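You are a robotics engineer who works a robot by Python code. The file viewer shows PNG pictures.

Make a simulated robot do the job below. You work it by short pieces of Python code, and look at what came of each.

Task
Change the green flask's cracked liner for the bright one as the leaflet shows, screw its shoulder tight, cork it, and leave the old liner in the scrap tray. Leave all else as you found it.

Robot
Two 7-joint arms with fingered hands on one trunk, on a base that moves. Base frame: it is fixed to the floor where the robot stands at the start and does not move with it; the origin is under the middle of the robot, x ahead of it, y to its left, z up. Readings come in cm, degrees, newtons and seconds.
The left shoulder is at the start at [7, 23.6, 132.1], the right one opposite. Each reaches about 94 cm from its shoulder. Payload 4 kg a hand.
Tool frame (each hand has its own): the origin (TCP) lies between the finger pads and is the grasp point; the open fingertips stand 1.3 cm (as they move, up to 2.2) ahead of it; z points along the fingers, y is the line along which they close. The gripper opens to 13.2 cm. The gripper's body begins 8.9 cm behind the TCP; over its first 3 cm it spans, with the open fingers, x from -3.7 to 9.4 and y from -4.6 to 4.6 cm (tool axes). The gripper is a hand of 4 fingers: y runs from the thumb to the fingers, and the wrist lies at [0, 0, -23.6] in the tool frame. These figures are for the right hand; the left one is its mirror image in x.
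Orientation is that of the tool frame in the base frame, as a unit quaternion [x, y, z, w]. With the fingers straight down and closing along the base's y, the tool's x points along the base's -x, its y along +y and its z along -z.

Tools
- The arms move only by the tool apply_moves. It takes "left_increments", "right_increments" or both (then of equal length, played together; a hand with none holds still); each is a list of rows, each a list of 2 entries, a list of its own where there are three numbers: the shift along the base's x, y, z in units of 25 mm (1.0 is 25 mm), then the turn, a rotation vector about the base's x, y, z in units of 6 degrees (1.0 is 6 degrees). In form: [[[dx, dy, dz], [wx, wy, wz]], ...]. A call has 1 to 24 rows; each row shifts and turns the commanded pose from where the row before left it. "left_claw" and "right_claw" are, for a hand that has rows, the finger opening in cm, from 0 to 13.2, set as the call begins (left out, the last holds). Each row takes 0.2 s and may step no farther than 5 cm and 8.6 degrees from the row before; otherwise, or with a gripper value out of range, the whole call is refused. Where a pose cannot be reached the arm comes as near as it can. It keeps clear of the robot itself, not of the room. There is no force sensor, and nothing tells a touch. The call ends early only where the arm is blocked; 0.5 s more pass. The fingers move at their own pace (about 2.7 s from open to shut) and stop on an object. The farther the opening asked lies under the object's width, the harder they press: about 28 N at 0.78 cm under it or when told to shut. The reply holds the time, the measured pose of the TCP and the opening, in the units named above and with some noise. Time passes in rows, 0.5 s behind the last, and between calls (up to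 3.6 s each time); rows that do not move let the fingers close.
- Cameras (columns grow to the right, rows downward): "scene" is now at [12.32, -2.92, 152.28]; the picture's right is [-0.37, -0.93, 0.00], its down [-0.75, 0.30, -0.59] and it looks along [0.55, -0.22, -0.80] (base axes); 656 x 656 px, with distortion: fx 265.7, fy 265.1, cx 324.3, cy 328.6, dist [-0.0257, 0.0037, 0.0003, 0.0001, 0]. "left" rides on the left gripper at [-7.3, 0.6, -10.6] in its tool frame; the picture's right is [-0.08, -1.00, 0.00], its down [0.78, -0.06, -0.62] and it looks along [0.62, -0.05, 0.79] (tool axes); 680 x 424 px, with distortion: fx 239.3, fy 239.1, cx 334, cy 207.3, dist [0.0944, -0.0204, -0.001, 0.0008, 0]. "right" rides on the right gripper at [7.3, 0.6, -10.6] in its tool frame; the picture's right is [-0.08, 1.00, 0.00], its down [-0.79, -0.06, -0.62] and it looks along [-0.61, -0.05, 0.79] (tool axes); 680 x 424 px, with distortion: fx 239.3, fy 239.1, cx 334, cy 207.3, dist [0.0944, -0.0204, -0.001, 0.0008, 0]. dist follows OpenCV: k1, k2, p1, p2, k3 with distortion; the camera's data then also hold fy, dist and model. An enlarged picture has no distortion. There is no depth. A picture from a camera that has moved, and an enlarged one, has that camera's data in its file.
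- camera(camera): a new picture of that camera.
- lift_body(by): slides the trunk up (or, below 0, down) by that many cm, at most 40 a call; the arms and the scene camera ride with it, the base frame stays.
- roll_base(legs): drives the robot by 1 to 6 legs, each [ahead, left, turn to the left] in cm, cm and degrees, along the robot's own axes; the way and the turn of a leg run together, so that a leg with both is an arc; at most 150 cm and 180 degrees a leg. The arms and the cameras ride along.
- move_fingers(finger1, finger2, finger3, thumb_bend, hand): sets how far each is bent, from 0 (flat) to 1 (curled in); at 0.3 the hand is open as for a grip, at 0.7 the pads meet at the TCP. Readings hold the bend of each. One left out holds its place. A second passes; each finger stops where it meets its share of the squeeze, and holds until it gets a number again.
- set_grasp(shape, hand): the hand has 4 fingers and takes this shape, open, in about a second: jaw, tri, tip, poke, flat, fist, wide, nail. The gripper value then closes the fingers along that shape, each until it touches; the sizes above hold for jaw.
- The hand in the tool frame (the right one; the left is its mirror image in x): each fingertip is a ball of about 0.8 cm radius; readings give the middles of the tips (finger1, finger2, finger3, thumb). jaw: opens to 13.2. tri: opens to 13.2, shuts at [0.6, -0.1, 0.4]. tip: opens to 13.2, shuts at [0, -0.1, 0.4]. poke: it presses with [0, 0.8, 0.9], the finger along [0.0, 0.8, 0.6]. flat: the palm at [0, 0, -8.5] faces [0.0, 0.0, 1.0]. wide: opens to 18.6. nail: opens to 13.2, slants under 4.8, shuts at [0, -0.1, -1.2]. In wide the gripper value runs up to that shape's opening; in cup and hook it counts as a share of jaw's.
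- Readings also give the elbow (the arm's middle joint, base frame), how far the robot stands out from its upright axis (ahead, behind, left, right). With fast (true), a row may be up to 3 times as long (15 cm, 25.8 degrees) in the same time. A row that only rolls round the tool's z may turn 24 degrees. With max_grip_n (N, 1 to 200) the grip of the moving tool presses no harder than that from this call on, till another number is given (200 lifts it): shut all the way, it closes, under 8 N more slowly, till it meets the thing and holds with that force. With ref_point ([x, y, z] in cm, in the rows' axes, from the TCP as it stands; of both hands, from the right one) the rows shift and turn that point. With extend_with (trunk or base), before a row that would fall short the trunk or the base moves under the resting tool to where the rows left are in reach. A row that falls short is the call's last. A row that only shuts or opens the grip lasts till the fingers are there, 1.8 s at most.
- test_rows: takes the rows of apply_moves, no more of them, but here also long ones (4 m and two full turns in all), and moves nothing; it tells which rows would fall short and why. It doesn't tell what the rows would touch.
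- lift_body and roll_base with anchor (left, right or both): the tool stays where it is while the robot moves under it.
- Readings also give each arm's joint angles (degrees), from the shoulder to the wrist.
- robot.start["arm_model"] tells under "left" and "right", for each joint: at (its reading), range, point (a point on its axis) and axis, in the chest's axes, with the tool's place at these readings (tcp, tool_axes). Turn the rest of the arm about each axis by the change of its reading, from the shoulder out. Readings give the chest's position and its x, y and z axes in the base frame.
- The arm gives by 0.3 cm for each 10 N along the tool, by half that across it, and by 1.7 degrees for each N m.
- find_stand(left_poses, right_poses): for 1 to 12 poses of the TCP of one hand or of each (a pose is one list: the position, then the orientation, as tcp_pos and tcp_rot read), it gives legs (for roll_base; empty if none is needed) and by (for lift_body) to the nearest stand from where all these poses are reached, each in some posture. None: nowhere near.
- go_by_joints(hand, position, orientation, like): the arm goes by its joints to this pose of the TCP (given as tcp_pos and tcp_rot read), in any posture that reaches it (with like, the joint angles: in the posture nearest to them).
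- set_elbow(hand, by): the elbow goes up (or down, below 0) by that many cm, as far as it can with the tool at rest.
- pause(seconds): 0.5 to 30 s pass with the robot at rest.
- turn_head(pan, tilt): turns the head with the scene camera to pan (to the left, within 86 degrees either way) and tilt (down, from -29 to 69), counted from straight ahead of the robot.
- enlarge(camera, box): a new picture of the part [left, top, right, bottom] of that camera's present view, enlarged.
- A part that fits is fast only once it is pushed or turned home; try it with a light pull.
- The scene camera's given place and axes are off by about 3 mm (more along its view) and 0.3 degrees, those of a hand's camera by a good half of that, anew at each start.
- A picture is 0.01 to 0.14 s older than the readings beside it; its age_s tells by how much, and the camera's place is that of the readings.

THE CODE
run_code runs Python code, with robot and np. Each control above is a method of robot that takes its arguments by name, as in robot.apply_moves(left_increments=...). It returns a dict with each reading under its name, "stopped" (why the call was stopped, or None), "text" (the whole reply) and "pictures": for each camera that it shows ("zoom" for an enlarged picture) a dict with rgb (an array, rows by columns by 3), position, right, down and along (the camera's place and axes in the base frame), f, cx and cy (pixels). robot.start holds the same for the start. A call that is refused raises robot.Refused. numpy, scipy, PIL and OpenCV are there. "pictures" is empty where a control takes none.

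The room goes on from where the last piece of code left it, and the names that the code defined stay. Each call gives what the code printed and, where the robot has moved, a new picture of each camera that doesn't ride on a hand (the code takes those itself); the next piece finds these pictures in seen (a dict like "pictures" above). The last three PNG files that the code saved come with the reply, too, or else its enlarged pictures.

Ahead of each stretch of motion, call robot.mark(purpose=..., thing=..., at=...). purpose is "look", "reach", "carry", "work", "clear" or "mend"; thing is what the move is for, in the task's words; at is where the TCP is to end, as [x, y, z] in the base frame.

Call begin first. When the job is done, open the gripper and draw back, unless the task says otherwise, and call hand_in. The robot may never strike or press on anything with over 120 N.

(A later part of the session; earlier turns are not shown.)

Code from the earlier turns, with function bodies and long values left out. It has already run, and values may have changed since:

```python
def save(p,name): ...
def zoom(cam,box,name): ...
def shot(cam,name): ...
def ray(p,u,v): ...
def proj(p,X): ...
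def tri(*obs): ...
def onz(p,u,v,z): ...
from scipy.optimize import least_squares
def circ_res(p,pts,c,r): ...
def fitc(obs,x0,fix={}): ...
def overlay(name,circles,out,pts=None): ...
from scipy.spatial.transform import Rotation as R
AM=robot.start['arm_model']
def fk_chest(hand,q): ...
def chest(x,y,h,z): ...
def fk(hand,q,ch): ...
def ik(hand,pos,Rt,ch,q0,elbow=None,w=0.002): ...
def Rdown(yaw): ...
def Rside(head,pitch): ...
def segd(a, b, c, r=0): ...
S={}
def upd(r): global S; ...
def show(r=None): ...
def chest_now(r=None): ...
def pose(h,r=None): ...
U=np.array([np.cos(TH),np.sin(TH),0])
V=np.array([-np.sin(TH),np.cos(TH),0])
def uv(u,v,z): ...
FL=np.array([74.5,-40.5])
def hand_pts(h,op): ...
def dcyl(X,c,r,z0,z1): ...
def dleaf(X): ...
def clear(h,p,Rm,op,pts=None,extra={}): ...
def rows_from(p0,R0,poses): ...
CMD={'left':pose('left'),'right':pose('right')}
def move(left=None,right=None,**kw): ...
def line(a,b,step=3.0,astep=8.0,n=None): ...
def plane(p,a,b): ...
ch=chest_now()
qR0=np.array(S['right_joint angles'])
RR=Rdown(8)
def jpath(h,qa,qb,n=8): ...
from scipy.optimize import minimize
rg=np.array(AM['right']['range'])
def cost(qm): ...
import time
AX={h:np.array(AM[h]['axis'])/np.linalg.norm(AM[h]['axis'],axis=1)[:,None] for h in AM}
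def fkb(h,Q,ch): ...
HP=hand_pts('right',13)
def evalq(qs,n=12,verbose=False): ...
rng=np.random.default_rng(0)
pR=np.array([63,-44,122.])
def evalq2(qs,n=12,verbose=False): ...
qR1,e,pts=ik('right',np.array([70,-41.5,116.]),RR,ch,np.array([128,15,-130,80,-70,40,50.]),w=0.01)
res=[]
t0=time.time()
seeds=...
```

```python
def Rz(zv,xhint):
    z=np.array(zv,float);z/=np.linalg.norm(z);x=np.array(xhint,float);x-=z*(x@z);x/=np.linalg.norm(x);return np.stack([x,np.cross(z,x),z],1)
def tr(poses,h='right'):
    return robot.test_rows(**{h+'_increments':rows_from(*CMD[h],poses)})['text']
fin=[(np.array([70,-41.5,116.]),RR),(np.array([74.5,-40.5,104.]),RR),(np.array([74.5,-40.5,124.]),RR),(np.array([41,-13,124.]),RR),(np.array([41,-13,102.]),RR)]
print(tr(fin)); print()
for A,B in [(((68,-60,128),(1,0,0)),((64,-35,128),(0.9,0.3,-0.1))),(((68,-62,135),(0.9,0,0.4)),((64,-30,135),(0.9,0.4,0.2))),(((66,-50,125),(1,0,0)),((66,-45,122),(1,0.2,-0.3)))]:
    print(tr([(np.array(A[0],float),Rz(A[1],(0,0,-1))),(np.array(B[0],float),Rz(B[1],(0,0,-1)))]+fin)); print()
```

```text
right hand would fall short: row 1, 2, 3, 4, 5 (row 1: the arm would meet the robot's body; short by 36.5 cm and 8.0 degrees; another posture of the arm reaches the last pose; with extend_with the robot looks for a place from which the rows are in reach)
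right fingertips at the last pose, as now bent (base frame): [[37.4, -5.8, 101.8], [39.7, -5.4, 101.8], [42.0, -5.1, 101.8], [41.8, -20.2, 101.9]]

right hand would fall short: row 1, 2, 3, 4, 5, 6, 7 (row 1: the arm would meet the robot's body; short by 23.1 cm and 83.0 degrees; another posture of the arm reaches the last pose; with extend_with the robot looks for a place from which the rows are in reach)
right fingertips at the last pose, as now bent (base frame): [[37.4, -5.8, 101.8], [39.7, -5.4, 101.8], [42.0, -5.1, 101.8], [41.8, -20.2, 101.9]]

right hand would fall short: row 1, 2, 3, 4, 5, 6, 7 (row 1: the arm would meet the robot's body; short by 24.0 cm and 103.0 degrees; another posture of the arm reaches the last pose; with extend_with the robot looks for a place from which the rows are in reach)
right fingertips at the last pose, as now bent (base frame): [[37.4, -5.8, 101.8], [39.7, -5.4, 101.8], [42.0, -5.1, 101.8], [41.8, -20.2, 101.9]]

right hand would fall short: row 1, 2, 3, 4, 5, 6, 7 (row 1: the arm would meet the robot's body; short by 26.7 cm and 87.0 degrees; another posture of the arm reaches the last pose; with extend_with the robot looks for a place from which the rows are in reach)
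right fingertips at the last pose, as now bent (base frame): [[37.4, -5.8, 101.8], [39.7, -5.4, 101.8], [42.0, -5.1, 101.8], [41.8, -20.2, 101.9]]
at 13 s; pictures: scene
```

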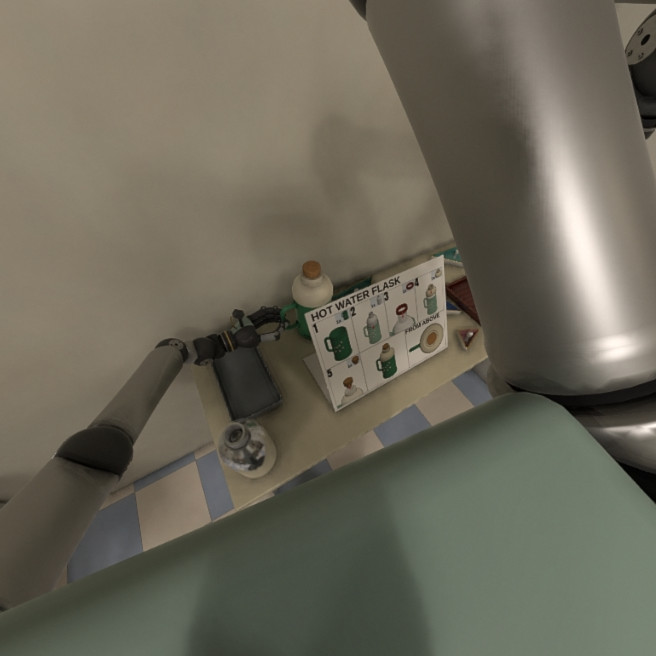

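```python
def gj(q,h='right'):
    p,Rm,pts=fk(h,np.array(q,float),chest_now())
    try:
        r=upd(robot.go_by_joints(hand=h,position=p.round(2).tolist(),orientation=R.from_matrix(Rm).as_quat().tolist(),like=[float(x) for x in q])); CMD[h]=(p.round(2),Rm); show(); return True
    except robot.Refused as e:
        print('refused',e); return False
v1,v2=res[3]
v1=v1.copy(); v1[1]=-8
evalq2([qR0,v1,v2,qR1],verbose=True)
gj(v1)
```

```text
leg [ 43. -66. 125.] [ 64. -69. 133.] [ 0.98 -0.21  0.06] el [ 46. -41. 112.] dev 16.6 sink 3.4 {'wall': 23.0, 'side': 43.7, 'leaf': 8.0, 'flask': 15.7, 'table': 21.1, 'body': 12.8}
leg [ 64. -69. 133.] [ 67. -41. 153.] [ 0.89 -0.11  0.44] el [ 45. -67. 131.] dev 16.6 sink 0.0 {'wall': 16.0, 'side': 56.7, 'leaf': 8.1, 'flask': 16.1, 'table': 21.1, 'body': 4.0}
leg [ 67. -41. 153.] [ 70. -41. 116.] [-0. -0. -1.] el [ 44. -56. 152.] dev 16.6 sink 2.2 {'wall': 6.3, 'side': 61.8, 'leaf': 9.0, 'flask': 5.9, 'table': 26.5, 'body': 8.3}
pen 10.099581466748859 len 284.41909837067715
refused it found no way there; nothing moved
at 13 s; pictures: scene
```

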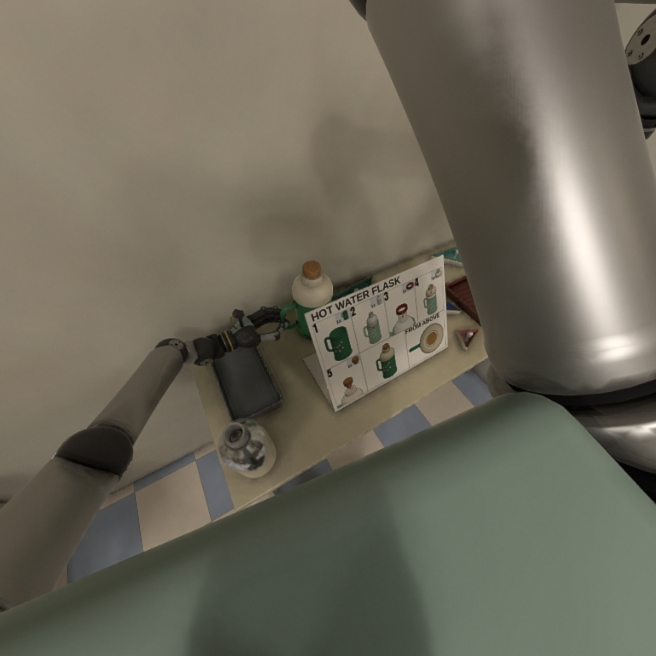

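```python
p0,R0=CMD['right']
for d in [(0,-10,0),(0,5,0),(5,0,0),(10,0,0),(0,0,-10),(0,0,5),(10,-15,0),(20,-20,0),(-10,-10,0)]:
    print(d,tr([(p0+np.array(d),R0)]).split('\n')[0][:230])
for ax,nm in [((0,-1,0),'fwd'),((-1,0,0),'right'),((1,0,0),'left')]:
    for d in [(0,0,0),(10,-15,0)]:
        print(nm,d,tr([(p0+np.array(d),R.from_rotvec(np.array(ax)*np.radians(60)).as_matrix()@R0)]).split('\n')[0][:230])
```

```text
(0, -10, 0) every row is in reach
(0, 5, 0) right hand would fall short: row 1 (row 1: the arm would meet the robot's body; short by 4.5 cm and 0.0 degrees; another posture of the arm reaches the last pose; with extend_with the robot looks for a place from which the rows ar
(5, 0, 0) every row is in reach
(10, 0, 0) every row is in reach
(0, 0, -10) every row is in reach
(0, 0, 5) right hand would fall short: row 1 (row 1: the arm would meet the robot's body; short by 2.3 cm and 0.0 degrees; another posture of the arm reaches the last pose; with extend_with the robot looks for a place from which the rows ar
(10, -15, 0) every row is in reach
(20, -20, 0) every row is in reach
(-10, -10, 0) every row is in reach
fwd (0, 0, 0) right hand would fall short: row 1 (row 1: joint 4, 5 at its end (1 is at the shoulder); short by 0.1 cm and 22.0 degrees; the last pose is in reach with the trunk moved by -15.0 cm; with extend_with the robot looks for a place fr
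fwd (10, -15, 0) every row is in reach
right (0, 0, 0) right hand would fall short: row 1 (row 1: the arm would meet the robot's body; short by 0.0 cm and 58.0 degrees; the last pose is in reach with the trunk moved by -55.0 cm; with extend_with the robot looks for a place from which 
right (10, -15, 0) right hand would fall short: row 1 (row 1: the arm would meet the robot's body; short by 17.1 cm and 56.0 degrees; another posture of the arm reaches the last pose; with extend_with the robot looks for a place from which the rows 
left (0, 0, 0) right hand would fall short: row 1 (row 1: joint 1, 5 at its end (1 is at the shoulder); short by 0.1 cm and 14.0 degrees; another posture of the arm reaches the last pose; with extend_with the robot looks for a place from which t
left (10, -15, 0) right hand would fall short: row 1 (row 1: joint 1 at its end (1 is at the shoulder); short by 6.8 cm and 22.0 degrees; the last pose is in reach with the trunk moved by 5.0 cm; with extend_with the robot looks for a place from wh
at 13 s; pictures: scene
```

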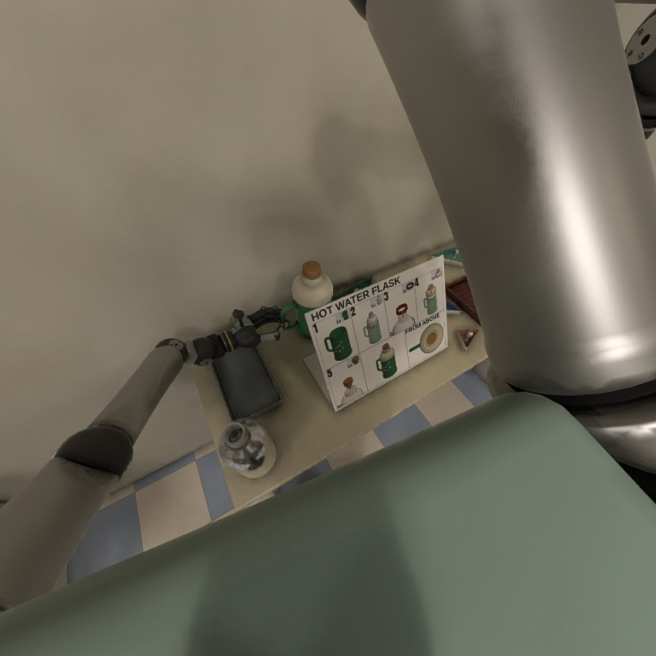

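```python
def evalq3(qs,n=10,verbose=False,dm=14,last_free=True):
    c=0;L=0
    for li,(qa,qb) in enumerate(zip(qs[:-1],qs[1:])):
        tt=np.linspace(0,1,n+1)[:,None]
        Q=qa+(qb-qa)*tt; p,Rm,pts=fkb('right',Q,ch)
        a,b=p[0],p[-1]; d=np.linalg.norm(p-a-tt*(b-a),axis=1)
        sink=min(a[2],b[2])-p[:,2]
        X=(np.einsum('nij,kj->nki',Rm,HP)+p[:,None]).reshape(-1,3); nh=len(X)
        A=(pts[:,3,None]+(pts[:,4,None]-pts[:,3,None])*np.linspace(0,1,5)[None,:,None]).reshape(-1,3)
        X=np.vstack([X,A]); rad=np.r_[np.zeros(nh),np.full(len(A),6.)]
        cl=dict(wall=79.3-X@U,side=X@V+140,leaf=dleaf(X),flask=dcyl(X,FL,6,80,107),table=X[:,2]-85,body=np.r_[dcyl(X[:nh],(11,-21),28,0,165),dcyl(X[nh:],(11,-21),17,0,165)])
        lastleg=last_free and li==len(qs)-2
        if not lastleg:
            for k,v in cl.items(): c+=np.sum(np.maximum(0,(2 if k=='body' else 8)-(v-rad))**2)*0.3
            c+=np.sum(np.maximum(0,d-dm)**2)+np.sum(np.maximum(0,sink-1.5)**2)
            c+=0.05*np.sum(np.maximum(0,np.degrees(np.arccos(np.cos(np.radians(Q[:,4]))*np.cos(np.radians(Q[:,5]))))-88)**2)
        L+=np.linalg.norm(np.diff(p,axis=0),axis=1).sum()+0.3*np.linalg.norm(np.diff(pts[:,3],axis=0),axis=1).sum()+0.15*np.abs(qb-qa).max()+0.05*np.linalg.norm(qb-qa)
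        if verbose: print('leg',a.round(0),b.round(0),Rm[-1][:,2].round(2),'el',pts[-1,3].round(0),'dev',d.max().round(1),'sink',sink.max().round(1),{k:round(float((v-rad).min()),1) for k,v in cl.items()})
    if verbose: print('pen',c,'len',L)
    return c+L
res3=[]
bd0=[(-30,150),(0,110),(-130,130),(20,130),(-70,70),(-85,85),(-120,140)]
bdl=[(-30,150),(25,110),(-130,-60),(20,130),(-70,70),(-85,85),(-120,140)]
for g in [[[60,5,40,120,50,-50,70],[70,35,-60,120,-50,-50,60]],[[60,5,10,110,50,60,70],[90,35,-70,90,-20,70,60]],[[85,5,60,120,60,-30,70],[55,15,0,125,0,-80,60],[75,35,-60,120,-50,-50,60]],[[85,5,50,110,60,70,70],[55,15,0,110,0,60,60],[95,35,-70,90,-30,60,60]]]:
    nv=len(g); g=np.array(g,float).ravel()
    s=minimize(lambda x:evalq3([qR0,*x.reshape(-1,7),qR1]),g,method='L-BFGS-B',bounds=bd0*(nv-1)+bdl,options=dict(maxiter=80,eps=0.02))
    res3.append(s.x.reshape(-1,7)); print(round(s.fun),s.x.reshape(-1,7).round(0)); evalq3([qR0,*s.x.reshape(-1,7),qR1],verbose=True)
```

```text
269 [[  96.   43.   79.   39.   70.  -85.   67.]
 [  82.   41. -117.   20.    9.  -85.   63.]]
leg [ 43. -66. 125.] [ 72. -99. 129.] [ 0.99  0.09 -0.13] el [ 41. -70. 135.] dev 14.5 sink 0.0 {'wall': 19.2, 'side': 24.0, 'leaf': 17.2, 'flask': 32.5, 'table': 35.3, 'body': 12.8}
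leg [ 72. -99. 129.] [  74. -101.  129.] [-0.14 -0.89  0.44] el [ 46. -65. 127.] dev 3.0 sink 0.0 {'wall': 7.3, 'side': 22.2, 'leaf': 7.8, 'flask': 27.1, 'table': 29.1, 'body': 32.7}
leg [  74. -101.  129.] [ 70. -41. 116.] [-0. -0. -1.] el [ 44. -56. 152.] dev 30.7 sink 0.9 {'wall': -18.5, 'side': 27.2, 'leaf': 7.8, 'flask': 6.2, 'table': 28.0, 'body': 25.0}
pen 0.7062188163685316 len 268.302662091698
230 [[ 59.   0.  11. 119.  70.  85.  52.]
 [ 68.  55. -60. 104.   2.  85.  46.]]
leg [ 43. -66. 125.] [ 29. -57. 147.] [-1.    0.    0.06] el [ 49. -45. 117.] dev 14.8 sink 0.1 {'wall': 26.9, 'side': 57.2, 'leaf': 8.5, 'flask': 15.8, 'table': 25.6, 'body': 6.2}
leg [ 29. -57. 147.] [ 51. -31. 138.] [-0.66  0.73  0.19] el [ 39. -71. 125.] dev 14.5 sink 0.0 {'wall': 16.5, 'side': 58.4, 'leaf': 8.5, 'flask': 15.8, 'table': 25.6, 'body': 1.2}
leg [ 51. -31. 138.] [ 70. -41. 116.] [-0. -0. -1.] el [ 44. -56. 152.] dev 18.9 sink 2.2 {'wall': 10.8, 'side': 58.4, 'leaf': 8.4, 'flask': 3.7, 'table': 24.1, 'body': 8.3}
pen 1.4089108629801996 len 228.31352747427297
251 [[ 52.   0.  25. 115.  70. -35.  68.]
 [  5.  63.  12. 123.  20. -85.  65.]
 [ 80.  69. -71. 128. -64. -81.  66.]]
leg [ 43. -66. 125.] [ 63. -86. 134.] [ 0.4  -0.9  -0.15] el [ 47. -45. 113.] dev 14.3 sink 1.2 {'wall': 24.2, 'side': 39.8, 'leaf': 8.4, 'flask': 15.8, 'table': 22.0, 'body': 12.8}
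leg [ 63. -86. 134.] [ 65. -83. 132.] [ 0.61 -0.77 -0.16] el [ 22. -76. 117.] dev 8.3 sink 0.0 {'wall': 19.8, 'side': 39.2, 'leaf': 8.4, 'flask': 16.6, 'table': 16.7, 'body': 20.7}
leg [ 65. -83. 132.] [ 74. -60. 127.] [ 0.89 -0.45 -0.07] el [ 33. -76. 130.] dev 9.1 sink 0.0 {'wall': 7.6, 'side': 44.1, 'leaf': 10.8, 'flask': 14.3, 'table': 26.4, 'body': 21.8}
leg [ 74. -60. 127.] [ 70. -41. 116.] [-0. -0. -1.] el [ 44. -56. 152.] dev 14.5 sink 6.1 {'wall': 3.4, 'side': 54.5, 'leaf': 6.0, 'flask': 0.8, 'table': 22.2, 'body': 21.8}
pen 0.14634594357973213 len 250.35743361183054
213 [[  63.    0.   14.  118.   70.   85.   66.]
 [  53.   57.  -43.  111.   17.   85.   62.]
 [ 111.   58. -101.   96.  -42.   72.   56.]]
leg [ 43. -66. 125.] [ 28. -58. 147.] [-1.    0.03 -0.01] el [ 50. -45. 119.] dev 14.1 sink 0.0 {'wall': 27.0, 'side': 57.4, 'leaf': 9.6, 'flask': 16.2, 'table': 28.2, 'body': 7.9}
leg [ 28. -58. 147.] [ 46. -36. 142.] [-0.67  0.69  0.26] el [ 36. -72. 122.] dev 11.1 sink 0.0 {'wall': 21.0, 'side': 57.6, 'leaf': 9.6, 'flask': 16.2, 'table': 27.3, 'body': 2.3}
leg [ 46. -36. 142.] [ 60. -34. 128.] [-0.34  0.86 -0.37] el [ 38. -72. 139.] dev 5.6 sink 0.0 {'wall': 15.3, 'side': 57.5, 'leaf': 13.2, 'flask': 15.9, 'table': 30.6, 'body': 6.7}
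leg [ 60. -34. 128.] [ 70. -41. 116.] [-0. -0. -1.] el [ 44. -56. 152.] dev 6.2 sink 0.5 {'wall': 11.3, 'side': 57.6, 'leaf': 7.9, 'flask': 5.1, 'table': 27.0, 'body': 17.3}
pen 0.023752511904887273 len 213.1132264863387
at 13 s; pictures: none, as the robot has not moved
```

```python
bd0=[(-30,150),(0,110),(-130,130),(80,130),(-70,70),(-85,10),(20,100)]
bdl=[(-30,150),(25,110),(-130,-40),(80,130),(-70,70),(-85,10),(20,100)]
out=[]
for g in [[[52,0,25,115,70,-35,68],[60,50,-50,120,-30,-70,66]],[[30,30,25,115,60,-55,68],[70,60,-50,120,-50,-70,66]]]:
    g=np.array(g,float).ravel()
    s=minimize(lambda x:evalq3([qR0,*x.reshape(-1,7),qR1],dm=16.5),g,method='L-BFGS-B',bounds=bd0+bdl,options=dict(maxiter=80,eps=0.02))
    out.append((s.fun,s.x.reshape(-1,7))); print(round(s.fun),s.x.reshape(-1,7).round(0)); evalq3([qR0,*s.x.reshape(-1,7),qR1],verbose=True,dm=16.5)
```

```text
279 [[ 49.   0.  28. 121.  70. -66.  66.]
 [ 38.  68. -40. 116.  34. -66.  50.]]
leg [ 43. -66. 125.] [ 68. -80. 131.] [ 0.76 -0.61 -0.21] el [ 46. -46. 111.] dev 17.1 sink 1.7 {'wall': 18.4, 'side': 39.8, 'leaf': 8.3, 'flask': 15.9, 'table': 20.4, 'body': 12.8}
leg [ 68. -80. 131.] [ 78. -70. 131.] [ 0.86 -0.52  0.03] el [ 29. -76. 122.] dev 16.8 sink 0.0 {'wall': 7.5, 'side': 45.9, 'leaf': 8.6, 'flask': 17.3, 'table': 20.2, 'body': 19.8}
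leg [ 78. -70. 131.] [ 70. -41. 116.] [-0. -0. -1.] el [ 44. -56. 152.] dev 33.0 sink 5.6 {'wall': -4.1, 'side': 55.1, 'leaf': 9.0, 'flask': 0.7, 'table': 22.0, 'body': 25.0}
pen 0.5859787658852382 len 278.3504038735737
278 [[ 58.  16.  36. 100.  70. -85.  65.]
 [ 52.  64. -40. 101.  -6. -85.  73.]]
leg [ 43. -66. 125.] [ 71. -88. 130.] [ 0.82 -0.43 -0.38] el [ 47. -55. 117.] dev 16.9 sink 0.9 {'wall': 17.0, 'side': 33.8, 'leaf': 11.4, 'flask': 19.8, 'table': 25.7, 'body': 12.8}
leg [ 71. -88. 130.] [ 79. -79. 128.] [ 0.59 -0.78 -0.2 ] el [ 33. -74. 123.] dev 16.6 sink 0.0 {'wall': 7.6, 'side': 37.2, 'leaf': 11.4, 'flask': 20.8, 'table': 25.7, 'body': 26.9}
leg [ 79. -79. 128.] [ 70. -41. 116.] [-0. -0. -1.] el [ 44. -56. 152.] dev 30.4 sink 3.8 {'wall': -9.4, 'side': 47.1, 'leaf': 9.9, 'flask': 2.5, 'table': 24.5, 'body': 25.0}
pen 0.2597364386971111 len 277.655127395214
at 13 s; pictures: none, as the robot has not moved
```

```python
v1=np.array([58,12,36,104,66,-68,66.]); v2=np.array([50,62,-35,105,0,-78,70.])
evalq3([qR0,v1,v2,qR1],verbose=True,dm=16.5)
gj(v1)
```

```text
leg [ 43. -66. 125.] [ 67. -91. 132.] [ 0.68 -0.66 -0.31] el [ 48. -53. 116.] dev 15.0 sink 1.2 {'wall': 20.6, 'side': 33.7, 'leaf': 10.5, 'flask': 18.7, 'table': 25.4, 'body': 12.8}
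leg [ 67. -91. 132.] [ 81. -74. 132.] [ 0.74 -0.66 -0.13] el [ 33. -74. 122.] dev 19.3 sink 0.0 {'wall': 6.0, 'side': 35.5, 'leaf': 10.5, 'flask': 19.3, 'table': 25.4, 'body': 25.9}
leg [ 81. -74. 132.] [ 70. -41. 116.] [-0. -0. -1.] el [ 44. -56. 152.] dev 31.5 sink 3.5 {'wall': -8.2, 'side': 51.0, 'leaf': 9.9, 'flask': 2.5, 'table': 24.5, 'body': 25.0}
pen 22.196565775383114 len 281.73638918407835
t 16.7 stopped None
left [ 73.03 -30.05  89.63] z [0.171, -0.983, -0.068] y [0.985, 0.171, 0.006] open 0.76 q [41.7, 10.5, -48.5, 42.4, -49.0, 37.2, 98.0] el [42.32, 6.85, 107.65]
right [ 67.17 -91.39 131.82] z [0.684, -0.66, -0.311] y [-0.539, -0.169, -0.825] open 13.2 q [94.4, -7.8, 72.1, 106.8, 54.2, -45.4, 25.5] el [52.59, -42.44, 135.74]
base [10.88, -20.78, 0.1] chest [11.34, -20.93, 132.19]
at 17 s; pictures: scene
```

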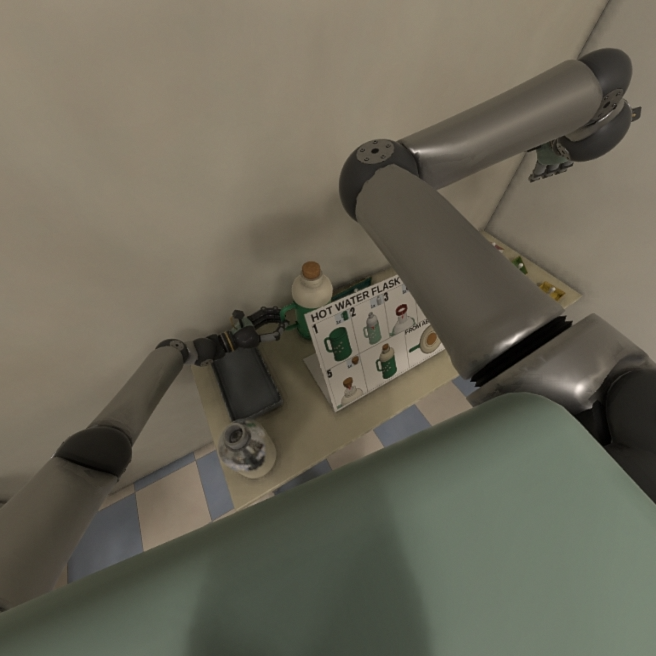

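```python
for A,B in [(((72,-70,130),(1,-0.2,0)),((66,-35,128),(0.9,0.3,-0.1))),(((70,-75,140),(0.8,-0.2,0.5)),((64,-35,140),(0.8,0.4,0.4))),(((66,-70,122),(1,-0.3,0)),((66,-45,122),(1,0.2,-0.3)))]:
    print(tr([(np.array(A[0],float),Rz(A[1],(0,0,-1))),(np.array(B[0],float),Rz(B[1],(0,0,-1)))]+fin).split('\n')[0][:260]); print()
ch=chest_now(); qc=np.array(S['right_joint angles']); p0,R0=CMD['right']
# self motion at the present pose
q=qc.copy()
for j3 in range(60,-100,-15):
    def f(x):
        qq=np.r_[x[:2],j3,x[2:]]; p,Rm,pts=fk('right',qq,ch); return np.r_[p-p0,R.from_matrix(Rm@R0.T).as_rotvec()*30]
    s=least_squares(f,np.r_[q[:2],q[3:]]); q=np.r_[s.x[:2],j3,s.x[2:]]; print(q.round(0),fk('right',q,ch)[2][3].round(0),round(s.cost,3))
```

```text
right hand would fall short: row 2, 3, 4, 5, 6, 7 (row 2: joint 3, 4, 5 at its end (1 is at the shoulder); short by 15.6 cm and 13.0 degrees; another posture of the arm reaches the last pose; with extend_with the robot looks for a place from which the rows are

right hand would fall short: row 2, 3, 4, 5, 6, 7 (row 2: joint 2, 6 at its end (1 is at the shoulder); short by 30.4 cm and 30.0 degrees; another posture of the arm reaches the last pose; with extend_with the robot looks for a place from which the rows are in

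right hand would fall short: row 2, 3, 4, 5, 6, 7 (row 2: joint 3, 4, 5 at its end (1 is at the shoulder); short by 11.2 cm and 14.0 degrees; another posture of the arm reaches the last pose; with extend_with the robot looks for a place from which the rows are

[ 82.  -4.  60. 105.  59. -52.  38.] [ 53. -45. 129.] 0.0
[ 67.   4.  45. 104.  65. -61.  53.] [ 51. -49. 121.] 0.0
[ 49.  19.  30. 105.  60. -74.  84.] [ 44. -57. 113.] 0.0
[ 44.  33.  15. 104.  75. -83.  90.] [ 40. -64. 114.] 2.219
[  56.   48.    0.   87.  151. -102.   22.] [ 39. -70. 122.] 0.0
[  53.   58.  -15.   89.  141. -109.   51.] [ 35. -73. 123.] 0.0
[  56.   66.  -30.   89.  140. -115.   65.] [ 33. -75. 126.] 0.0
[  63.   71.  -45.   89.  141. -120.   73.] [ 31. -76. 128.] 0.0
[  72.   74.  -60.   88.  142. -123.   79.] [ 30. -77. 130.] 0.0
[  83.   75.  -75.   88.  144. -126.   83.] [ 30. -77. 132.] 0.0
[  94.   76.  -90.   88.  145. -128.   86.] [ 30. -77. 133.] 0.0
at 17 s; pictures: scene
```

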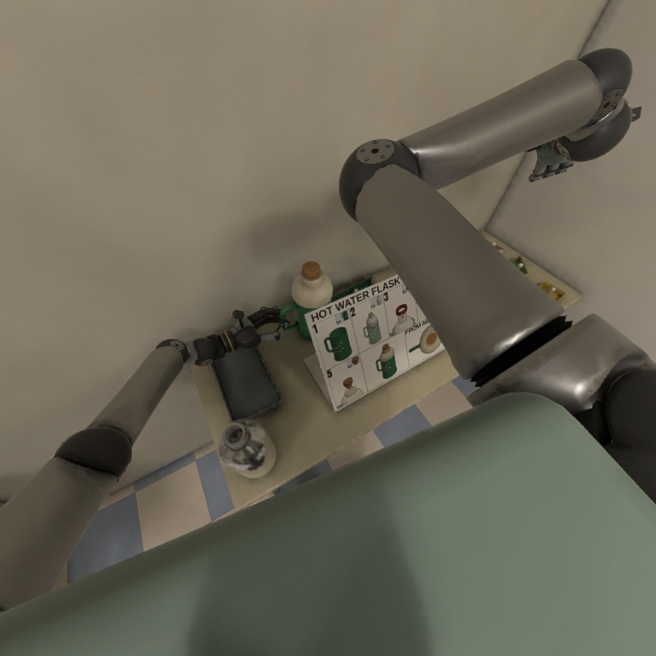

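```python
qT=np.array([122,22,-120,80,-72,33,48.])
out=[]; rng=np.random.default_rng(1); t0=time.time()
bd=[(-30,150),(-5,110),(-130,-25),(25,130),(-70,70),(-75,75),(-100,140)]
while time.time()-t0<40:
    g=np.array([rng.uniform(a,b) for a,b in bd])
    s=minimize(lambda x:evalq3([qc,x,qT],dm=16),g,method='L-BFGS-B',bounds=bd,options=dict(maxiter=60,eps=0.02))
    out.append((s.fun,s.x))
out.sort(key=lambda x:x[0]); last=None;k=0
for f_,x in out:
    if last is not None and np.abs(x-last).max()<10: continue
    last=x; print(round(f_),x.round(0)); evalq3([qc,x,qT],verbose=True,dm=16); k+=1
    if k>4: break
```

```text
228 [ 66.  34. -29.  25.  70.  21.  47.]
leg [ 67. -91. 132.] [ 76. -92. 145.] [ 0.16 -0.53  0.83] el [ 46. -62. 123.] dev 11.9 sink 0.0 {'wall': 7.8, 'side': 31.6, 'leaf': 7.5, 'flask': 22.7, 'table': 29.2, 'body': 23.8}
leg [ 76. -92. 145.] [ 73. -35. 115.] [ 0.04  0.1  -0.99] el [ 47. -55. 148.] dev 46.9 sink 0.0 {'wall': -18.7, 'side': 31.8, 'leaf': 7.5, 'flask': 6.5, 'table': 28.5, 'body': 25.5}
pen 0.0747556834477177 len 227.927525385556
228 [ 66.  35. -27.  25.  70.  22.  23.]
leg [ 67. -91. 132.] [ 75. -94. 144.] [ 0.14 -0.54  0.83] el [ 46. -63. 123.] dev 11.4 sink 0.0 {'wall': 7.9, 'side': 29.8, 'leaf': 7.4, 'flask': 23.2, 'table': 29.2, 'body': 23.8}
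leg [ 75. -94. 144.] [ 73. -35. 115.] [ 0.04  0.1  -0.99] el [ 47. -55. 148.] dev 47.5 sink 0.0 {'wall': -18.4, 'side': 29.8, 'leaf': 7.4, 'flask': 6.5, 'table': 28.5, 'body': 25.5}
pen 0.10273573678447921 len 228.0536525874257
230 [ 55.  49. -32.  25.  70.  24.  36.]
leg [ 67. -91. 132.] [  69. -101.  141.] [ 0.28 -0.39  0.88] el [ 39. -69. 120.] dev 12.4 sink 0.0 {'wall': 13.8, 'side': 23.2, 'leaf': 7.3, 'flask': 24.0, 'table': 23.5, 'body': 23.8}
leg [  69. -101.  141.] [ 73. -35. 115.] [ 0.04  0.1  -0.99] el [ 47. -55. 148.] dev 43.7 sink 0.0 {'wall': -18.8, 'side': 23.2, 'leaf': 6.7, 'flask': 6.5, 'table': 23.5, 'body': 25.5}
pen 0.15726278217984338 len 229.54115829000895
at 17 s; pictures: none, as the robot has not moved
```

```python
def family(pos,Rt,q0,j3s):
    outq=[]
    for direction in (1,-1):
        q=q0.copy()
        for j3 in ([j for j in j3s if j>=q0[2]] if direction>0 else [j for j in j3s[::-1] if j<q0[2]]):
            def f(x):
                qq=np.r_[x[:2],j3,x[2:]]; p,Rm,pts=fkb('right',qq[None],ch); return np.r_[p[0]-pos,R.from_matrix(Rm[0]@Rt.T).as_rotvec()*30]
            s=least_squares(f,np.r_[q[:2],q[3:]]); q=np.r_[s.x[:2],j3,s.x[2:]]
            if s.cost<0.01 and np.all(q>rg[:,0]) and np.all(q<rg[:,1]): outq.append(q.copy())
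    return sorted(outq,key=lambda q:q[2])
def dev(qa,qb,n=16):
    Q=qa+(qb-qa)*np.linspace(0,1,n+1)[:,None]; p,Rm,pts=fkb('right',Q,ch); a,b=p[0],p[-1]
    s=np.clip((p-a)@(b-a)/((b-a)@(b-a)+1e-9),0,1)
    return np.linalg.norm(p-a-s[:,None]*(b-a),axis=1).max().round(1),(min(a[2],b[2])-p[:,2]).max().round(1)
def c4(x):
    p,Rm,pts=fkb('right',x[None],ch)
    return evalq3([qc,x,qT],dm=16)+np.maximum(0,-50-pts[0,5,1])**2
out=[];t0=time.time()
bd=[(-30,150),(-10,110),(-130,-15),(25,135),(-75,75),(-75,85),(-100,140)]
while time.time()-t0<40:
    g=np.array([rng.uniform(a,b) for a,b in bd])
    s=minimize(c4,g,method='L-BFGS-B',bounds=bd,options=dict(maxiter=60,eps=0.02)); out.append((s.fun,s.x))
out.sort(key=lambda x:x[0]); seenq=[]
for f_,x in out:
    if any(np.abs(x-y)[:6].max()<15 for y in seenq): continue
    seenq.append(x); print(round(f_),x.round(0)); evalq3([qc,x,qT],verbose=True,dm=16)
    p,Rm,_=fk('right',x,ch)
    for q in family(p,Rm,x,list(range(-140,141,20))): print('    ',q.round(0),dev(qc,q))
    if len(seenq)>2: break
```

```text
249 [ 57.  13. -22.  70.  75.  29.  35.]
leg [ 67. -91. 132.] [ 73. -63. 152.] [-0.06 -0.54  0.84] el [ 48. -51. 116.] dev 16.1 sink 0.0 {'wall': 7.2, 'side': 34.7, 'leaf': 7.3, 'flask': 11.6, 'table': 25.0, 'body': 23.8}
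leg [ 73. -63. 152.] [ 73. -35. 115.] [ 0.04  0.1  -0.99] el [ 47. -55. 148.] dev 50.1 sink 0.0 {'wall': -1.5, 'side': 63.6, 'leaf': 7.3, 'flask': 6.5, 'table': 25.0, 'body': 24.6}
pen 0.5443225291149846 len 248.04922900293474
     [ 56.  12. -20.  71.  73.  31.  34.] (np.float64(14.4), np.float64(0.0))
     [52.  0.  0. 77. 48. 43. 19.] (np.float64(13.0), np.float64(0.0))
     [ 52. -11.  20.  82.  16.  49.  -1.] (np.float64(11.9), np.float64(0.0))
     [ 57. -20.  40.  82. -16.  49. -21.] (np.float64(11.4), np.float64(0.0))
252 [100.  18. -47.  47.  75. -24.  25.]
leg [ 67. -91. 132.] [ 75. -69. 177.] [ 0.14 -0.79  0.6 ] el [ 51. -53. 140.] dev 16.2 sink 0.0 {'wall': 7.5, 'side': 35.2, 'leaf': 22.0, 'flask': 26.9, 'table': 38.8, 'body': 23.8}
leg [ 75. -69. 177.] [ 73. -35. 115.] [ 0.04  0.1  -0.99] el [ 47. -55. 148.] dev 45.9 sink 0.0 {'wall': -12.6, 'side': 58.0, 'leaf': 12.8, 'flask': 6.5, 'table': 28.5, 'body': 25.5}
pen 0.3528078550331603 len 251.09025871051682
     [ 125.   29. -120.   49.   71.  -82.   64.] (np.float64(20.4), np.float64(0.0))
     [ 116.   27. -100.   44.   78.  -67.   49.] (np.float64(11.3), np.float64(0.0))
     [109.  24. -80.  44.  79. -51.  39.] (np.float64(9.9), np.float64(0.0))
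     [103.  21. -60.  45.  77. -35.  30.] (np.float64(9.7), np.float64(0.0))
     [ 98.  16. -40.  48.  73. -18.  21.] (np.float64(9.7), np.float64(0.0))
     [ 94.   9. -20.  52.  65.  -3.  11.] (np.float64(9.6), np.float64(0.0))
     [92.  0.  0. 58. 53. 11. -3.] (np.float64(9.2), np.float64(0.0))
     [ 92. -10.  20.  63.  36.  21. -19.] (np.float64(8.6), np.float64(0.0))
     [ 96. -18.  40.  66.  16.  27. -36.] (np.float64(8.4), np.float64(0.0))
     [128. -21. 120.  57. -54.  11. -97.] (np.float64(13.6), np.float64(0.0))
     [ 134.  -16.  140.   52.  -65.   -2. -109.] (np.float64(16.4), np.float64(0.0))
253 [ 94.  13. -15.  82.  46. -75. -30.]
leg [ 67. -91. 132.] [ 79. -60. 175.] [ 0.91 -0.39  0.16] el [ 52. -52. 138.] dev 16.9 sink 0.0 {'wall': 7.2, 'side': 34.6, 'leaf': 22.0, 'flask': 26.9, 'table': 38.8, 'body': 23.8}
leg [ 79. -60. 175.] [ 73. -35. 115.] [ 0.04  0.1  -0.99] el [ 47. -55. 148.] dev 46.6 sink 0.0 {'wall': -6.6, 'side': 66.9, 'leaf': 12.8, 'flask': 6.5, 'table': 28.5, 'body': 19.4}
pen 1.0854408884448445 len 251.6014329701441
     [ 169.   31. -140.   82.  -48.  -24.  148.] (np.float64(73.0), np.float64(0.0))
     [ 159.   39. -120.   80.  -55.  -32.  137.] (np.float64(64.2), np.float64(0.0))
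     [ 148.   43. -100.   79.  -60.  -41.  127.] (np.float64(55.9), np.float64(0.0))
     [136.  44. -80.  78. -63. -50. 117.] (np.float64(47.7), np.float64(0.0))
     [124.  43. -60.  78. -63. -59. 106.] (np.float64(40.2), np.float64(0.0))
     [112.  39. -40.  79. -58. -68.  90.] (np.float64(34.1), np.float64(0.0))
     [ 98.  -1.   0.  78.  62. -62. -60.] (np.float64(9.4), np.float64(0.0))
     [103. -15.  20.  78.  62. -48. -79.] (np.float64(6.3), np.float64(0.0))
     [ 168.  -23.  140.   86.   10.   -5. -150.] (np.float64(8.8), np.float64(0.0))
at 17 s; pictures: none, as the robot has not moved
```

```python
def sim(h,q,poses,every=3,op=8,extra={},quiet=False):
    q=np.array(q,float); worst={}; emax=0
    for k,(p,Rm) in enumerate(poses):
        q,e,pts=ik(h,p,Rm,ch,q,w=0.02); c=clear(h,p,Rm,op,pts,extra); emax=max(emax,e)
        for kk,v in c.items(): worst[kk]=min(worst.get(kk,99),v)
        if not quiet and (k%every==0 or k==len(poses)-1): print(k,p.round(0),q.round(0),round(e,1),pts[3].round(0))
    print('worst',worst,'err',round(emax,2)); return q
qe=np.array([52,16,33,105,61,-71,78.])
for A,B in [(((70,-66,132),(1,-0.2,0)),((68,-35,128),(0.85,0.5,-0.1))),(((69,-62,132),(1,0,0)),((64,-28,130),(0.6,0.8,0.0)))]:
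    a=(np.array(A[0],float),Rz(A[1],(0,0.5,-1))); b=(np.array(B[0],float),Rz(B[1],(0,0,-1)))
    path=line(CMD['right'],a,step=4.5)+line(a,b,step=4.5)+line(b,fin[0],step=4.5); print(len(path))
    sim('right',qe,path)
print(CMD['right'][1].T)
```

```text
36
0 [ 67. -90. 132.] [ 52.  20.  28. 104.  73. -76.  79.] 0.1 [ 45. -57. 115.]
3 [ 68. -86. 132.] [ 43.  35.  14. 107.  83. -96. 114.] 0.1 [ 39. -65. 114.]
6 [ 68. -81. 132.] [  41.   35.   13.  111.   83. -104.  138.] 0.0 [ 39. -65. 113.]
9 [ 69. -77. 132.] [  41.   29.   17.  116.   83. -106.  156.] 0.0 [ 40. -62. 112.]
12 [ 69. -73. 132.] [  43.   16.   22.  122.   83. -103.  169.] 0.0 [ 43. -55. 110.]
15 [ 70. -69. 132.] [ 50.  -4.  32. 128.  83. -95. 171.] 0.1 [ 46. -44. 112.]
18 [ 70. -62. 131.] [ 56. -22.  40. 134.  80. -94. 168.] 0.1 [ 47. -33. 116.]
21 [ 69. -48. 130.] [  39.  -22.   20.  140.   79. -104.  171.] 0.0 [ 41. -32. 109.]
24 [ 68. -35. 128.] [  31.  -22.    3.  139.   78. -108.  169.] 0.0 [ 37. -31. 106.]
27 [ 69. -37. 125.] [  28.  -12.   -1.  131.   83. -106.  171.] 7.5 [ 37. -37. 104.]
30 [ 69. -39. 121.] [  30.   -5.   -1.  118.   83. -109.  171.] 15.2 [ 38. -41. 104.]
33 [ 70. -40. 118.] [  94.   -4.  -14.    3.   83. -114.  171.] 15.8 [ 52. -41. 138.]
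35 [ 70. -42. 116.] [  90.   -4.  -20.    3.   83. -114.  171.] 14.7 [ 53. -41. 135.]
worst {'wall': -1.1, 'leaf': 6.4, 'flask': 8.3, 'liner': 8.8, 'table': 15.0} err 19.93
39
0 [ 67. -90. 132.] [ 51.  22.  25. 104.  76. -79.  79.] 0.1 [ 44. -59. 114.]
3 [ 68. -85. 132.] [  41.   42.    9.  107.   83. -103.  120.] 0.0 [ 37. -68. 115.]
6 [ 68. -80. 132.] [  40.   42.   10.  111.   83. -113.  142.] 0.0 [ 37. -68. 115.]
9 [ 68. -75. 132.] [  41.   29.   19.  117.   73. -114.  163.] 0.0 [ 40. -62. 112.]
12 [ 68. -70. 132.] [  42.   20.   22.  122.   81. -114.  171.] 0.8 [ 42. -57. 110.]
15 [ 69. -65. 132.] [  47.   -2.   33.  128.   83. -108.  171.] 2.0 [ 45. -45. 111.]
18 [ 68. -58. 132.] [  49.  -17.   37.  134.   83. -109.  171.] 1.7 [ 45. -36. 112.]
21 [ 66. -45. 131.] [  37.  -22.   19.  141.   83. -114.  171.] 2.5 [ 40. -32. 108.]
24 [ 65. -32. 130.] [  30.  -22.   -3.  142.   83. -114.  171.] 4.4 [ 37. -31. 106.]
27 [ 65. -30. 128.] [  27.  -22.   -4.  137.   78. -114.  171.] 4.9 [ 35. -31. 105.]
30 [ 66. -33. 125.] [  27.  -12.   -4.  128.   83. -114.  171.] 10.3 [ 36. -37. 103.]
33 [ 68. -36. 121.] [  30.   -4.   -3.  116.   83. -114.  171.] 16.7 [ 38. -42. 104.]
36 [ 69. -39. 118.] [  94.   -5.  -13.    3.   83. -114.  171.] 15.5 [ 52. -40. 138.]
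38 [ 70. -42. 116.] [  90.   -4.  -20.    3.   83. -114.  171.] 14.7 [ 53. -41. 135.]
worst {'wall': -1.1, 'leaf': 5.9, 'flask': 8.3, 'liner': 8.4, 'table': 14.8} err 20.73
[[-0.49 -0.73  0.47]
 [-0.54 -0.17 -0.83]
 [ 0.68 -0.66 -0.31]]
at 17 s; pictures: none, as the robot has not moved
```

```python
def ev5(qs,verbose=False,n=12):
    c=0;L=0
    for li,(qa,qb) in enumerate(zip(qs[:-1],qs[1:])):
        tt=np.linspace(0,1,n+1)[:,None]; Q=qa+(qb-qa)*tt; p,Rm,pts=fkb('right',Q,ch)
        a,b=p[0],p[-1]; s=np.clip((p-a)@(b-a)/((b-a)@(b-a)+1e-9),0,1); d=np.linalg.norm(p-a-s[:,None]*(b-a),axis=1); sink=min(a[2],b[2])-p[:,2]
        X=(np.einsum('nij,kj->nki',Rm,HP)+p[:,None]).reshape(-1,3); nh=len(X)
        A=(pts[:,3,None]+(pts[:,4,None]-pts[:,3,None])*np.linspace(0,1,5)[None,:,None]).reshape(-1,3)
        X=np.vstack([X,A]); rad=np.r_[np.zeros(nh),np.full(len(A),6.)]
        cl=dict(wall=79.3-X@U,side=X@V+140,leaf=dleaf(X),flask=dcyl(X,FL,6,80,107)+2,table=X[:,2]-85,body=np.r_[dcyl(X[:nh],(11,-21),28,0,165),dcyl(X[nh:],(11,-21),17,0,165)])
        for k,v in cl.items(): c+=np.sum(np.maximum(0,(2 if k=='body' else 7)-(v-rad))**2)*0.3
        if li==0: c+=np.sum(np.maximum(0,d-14)**2)+np.sum(np.maximum(0,sink-1.5)**2)
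        rot=np.degrees(np.linalg.norm(R.from_matrix(Rm[1:]@Rm[:-1].transpose(0,2,1)).as_rotvec(),axis=1)).sum()
        L+=np.linalg.norm(np.diff(p,axis=0),axis=1).sum()+0.3*np.linalg.norm(np.diff(pts[:,3],axis=0),axis=1).sum()+0.2*rot+0.05*np.linalg.norm(qb-qa)
        if verbose: print('leg',a.round(0),b.round(0),Rm[-1][:,2].round(2),'el',pts[-1,3].round(0),'dev',d.max().round(1),'rot',round(rot),{k:round(float((v-rad).min()),1) for k,v in cl.items()})
    if verbose: print('pen',c,'len',L)
    return c+L
qT=qR1
b1=[(-30,160),(5,110),(-130,-60),(30,135),(-72,72),(-75,75),(-100,140)]; b2=[(-30,160),(10,110),(-135,-60),(30,135),(-72,72),(-75,85),(-100,140)]
out=[];t0=time.time()
while time.time()-t0<45:
    g=np.r_[np.array([109,24,-80,44,70,-51,39])+rng.normal(size=7)*15,np.array([120,40,-110,100,0,0,45])+rng.normal(size=7)*20]
    g=np.clip(g,[b[0] for b in b1+b2],[b[1] for b in b1+b2])
    s=minimize(lambda x:ev5([qc,x[:7],x[7:],qT]),g,method='L-BFGS-B',bounds=b1+b2,options=dict(maxiter=60,eps=0.02)); out.append((s.fun,s.x))
out.sort(key=lambda x:x[0]); print([round(o[0]) for o in out])
x=out[0][1]; print(x.reshape(2,7).round(0)); ev5([qc,x[:7],x[7:],qT],True)
p,Rm,_=fk('right',x[:7],ch)
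for q in family(p,Rm,x[:7],list(range(-140,141,20))): print('    ',q.round(0),dev(qc,q))
```

```text
[243, 243, 243, 243, 243, 243, 243, 243, 244]
[[  48.   68.  -60.   30.   72.    9.  132.]
 [ 125.   89. -133.   89.   -1.   46.   67.]]
leg [ 67. -91. 132.] [  65. -105.  140.] [ 0.54 -0.26  0.8 ] el [ 31. -75. 123.] dev 14.2 rot 146 {'wall': 16.8, 'side': 23.9, 'leaf': 10.6, 'flask': 26.7, 'table': 23.5, 'body': 23.8}
leg [  65. -105.  140.] [ 73. -65. 125.] [ 0.68  0.73 -0.11] el [ 22. -79. 132.] dev 14.3 rot 90 {'wall': 6.6, 'side': 23.9, 'leaf': 12.5, 'flask': 24.1, 'table': 23.5, 'body': 34.9}
leg [ 73. -65. 125.] [ 70. -42. 116.] [-0.  0. -1.] el [ 44. -56. 152.] dev 4.8 rot 90 {'wall': 6.9, 'side': 45.9, 'leaf': 10.0, 'flask': 8.5, 'table': 27.3, 'body': 25.1}
pen 0.13455549656668822 len 243.07111739728674
     [  76.   68. -140.   19.   78.  -41.  157.] (np.float64(36.2), np.float64(0.0))
     [  68.   67. -120.   18.   78.  -28.  152.] (np.float64(30.2), np.float64(0.0))
     [  62.   67. -100.   19.   78.  -15.  147.] (np.float64(24.3), np.float64(0.0))
     [ 56.  68. -80.  24.  76.  -2. 139.] (np.float64(18.9), np.float64(0.0))
     [ 48.  68. -60.  30.  72.   9. 132.] (np.float64(14.2), np.float64(0.0))
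     [ 39.  67. -40.  36.  66.  18. 123.] (np.float64(11.6), np.float64(0.0))
     [ 30.  65. -20.  43.  58.  26. 113.] (np.float64(11.9), np.float64(0.0))
     [ 23.  61.   0.  49.  44.  33. 100.] (np.float64(14.4), np.float64(0.4))
     [21. 55. 20. 55. 23. 39. 81.] (np.float64(16.1), np.float64(1.7))
     [ 27.  47.  40.  57. -11.  40.  53.] (np.float64(14.4), np.float64(1.8))
     [ 41.  43.  60.  48. -48.  32.  21.] (np.float64(10.0), np.float64(0.9))
     [ 55.  44.  80.  33. -70.  13.  -3.] (np.float64(9.4), np.float64(0.7))
     [ 62.  46. 100.  21. -77.  -9. -19.] (np.float64(14.0), np.float64(2.6))
     [ 68.  46. 120.  18. -78. -32. -29.] (np.float64(18.6), np.float64(7.8))
     [ 78.  45. 140.  23. -76. -58. -39.] (np.float64(19.6), np.float64(10.6))
at 17 s; pictures: none, as the robot has not moved
```

```python
w1,w2=x[:7].copy(),x[7:].copy()
p,Rm,_=fk('right',w1,chest_now())
try:
    r=upd(robot.go_by_joints(hand='right',position=p.round(2).tolist(),orientation=R.from_matrix(Rm).as_quat().tolist(),like=[52,68,-70,27,74,4,135])); CMD['right']=(p.round(2),Rm); show()
except robot.Refused as e: print('refused',e)
```

```text
refused it found no way there; nothing moved
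at 17 s; pictures: scene
```

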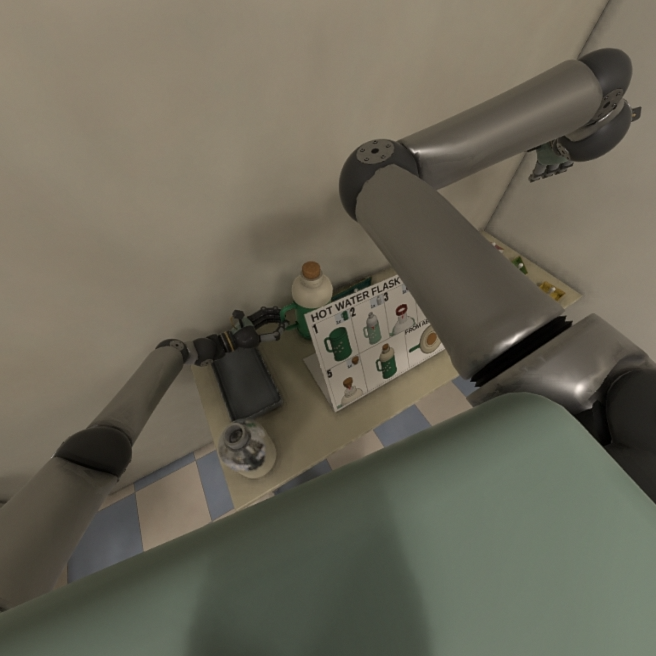

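```python
ch=chest_now(); qc=np.array(S['right_joint angles'])
def jrows(qs,n=8):
    ps=[]
    for qa,qb in zip(qs[:-1],qs[1:]):
        for t in np.linspace(0,1,n+1)[1:]:
            p,Rm,_=fk('right',qa+(qb-qa)*t,ch); ps.append((p,Rm))
    return ps
print(tr([(p,Rm)]).split('\n')[0])
ps=jrows([qc,w1,w2,qT],6)
print(tr(ps).split('\n')[0])
sim('right',qc,jrows([qc,w1,w2,qT],12),every=4)
print(robot.find_stand(right_poses=[p.tolist()+R.from_matrix(Rm).as_quat().tolist()])['text'])
```

```text
every row is in reach
every row is in reach
0 [ 65. -96. 137.] [ 97.  -4.  68. 101.  51. -37.  29.] 0.0 [ 52. -45. 138.]
4 [  63. -101.  152.] [91.  2. 54. 81. 34. -0. 41.] 0.0 [ 53. -48. 135.]
8 [  67. -101.  150.] [61. 19. 44. 65.  7. 29. 48.] 0.0 [ 47. -57. 119.]
12 [  69. -102.  141.] [ 31.  49.  34.  55. -15.  37.  50.] 0.0 [ 31. -72. 115.]
16 [ 81. -90. 141.] [ 38.  59.  10.  58. -27.  30.  45.] 0.0 [ 31. -74. 120.]
20 [ 80. -76. 132.] [ 31.  67.   1.  71. -40.  32.  43.] 0.0 [ 28. -76. 122.]
24 [ 75. -61. 124.] [ 32.  70.  -9.  84. -55.  36.  38.] 0.1 [ 27. -77. 124.]
28 [ 76. -50. 120.] [ 71.  56. -41.  77. -83.  18.  31.] 0.0 [ 39. -72. 128.]
32 [ 73. -44. 116.] [105.  45. -91.  80. -83.  23.  38.] 0.0 [ 44. -66. 139.]
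35 [ 70. -42. 116.] [ 122.   28. -117.   83.  -83.   29.   42.] 0.0 [ 46. -58. 148.]
worst {'wall': 7.1, 'leaf': 10.0, 'flask': 8.0, 'liner': 32.2, 'table': 24.8} err 0.1
legs: [[0.0, -15.0, 0.0]]
by: 0.0
at 17 s; pictures: scene
```

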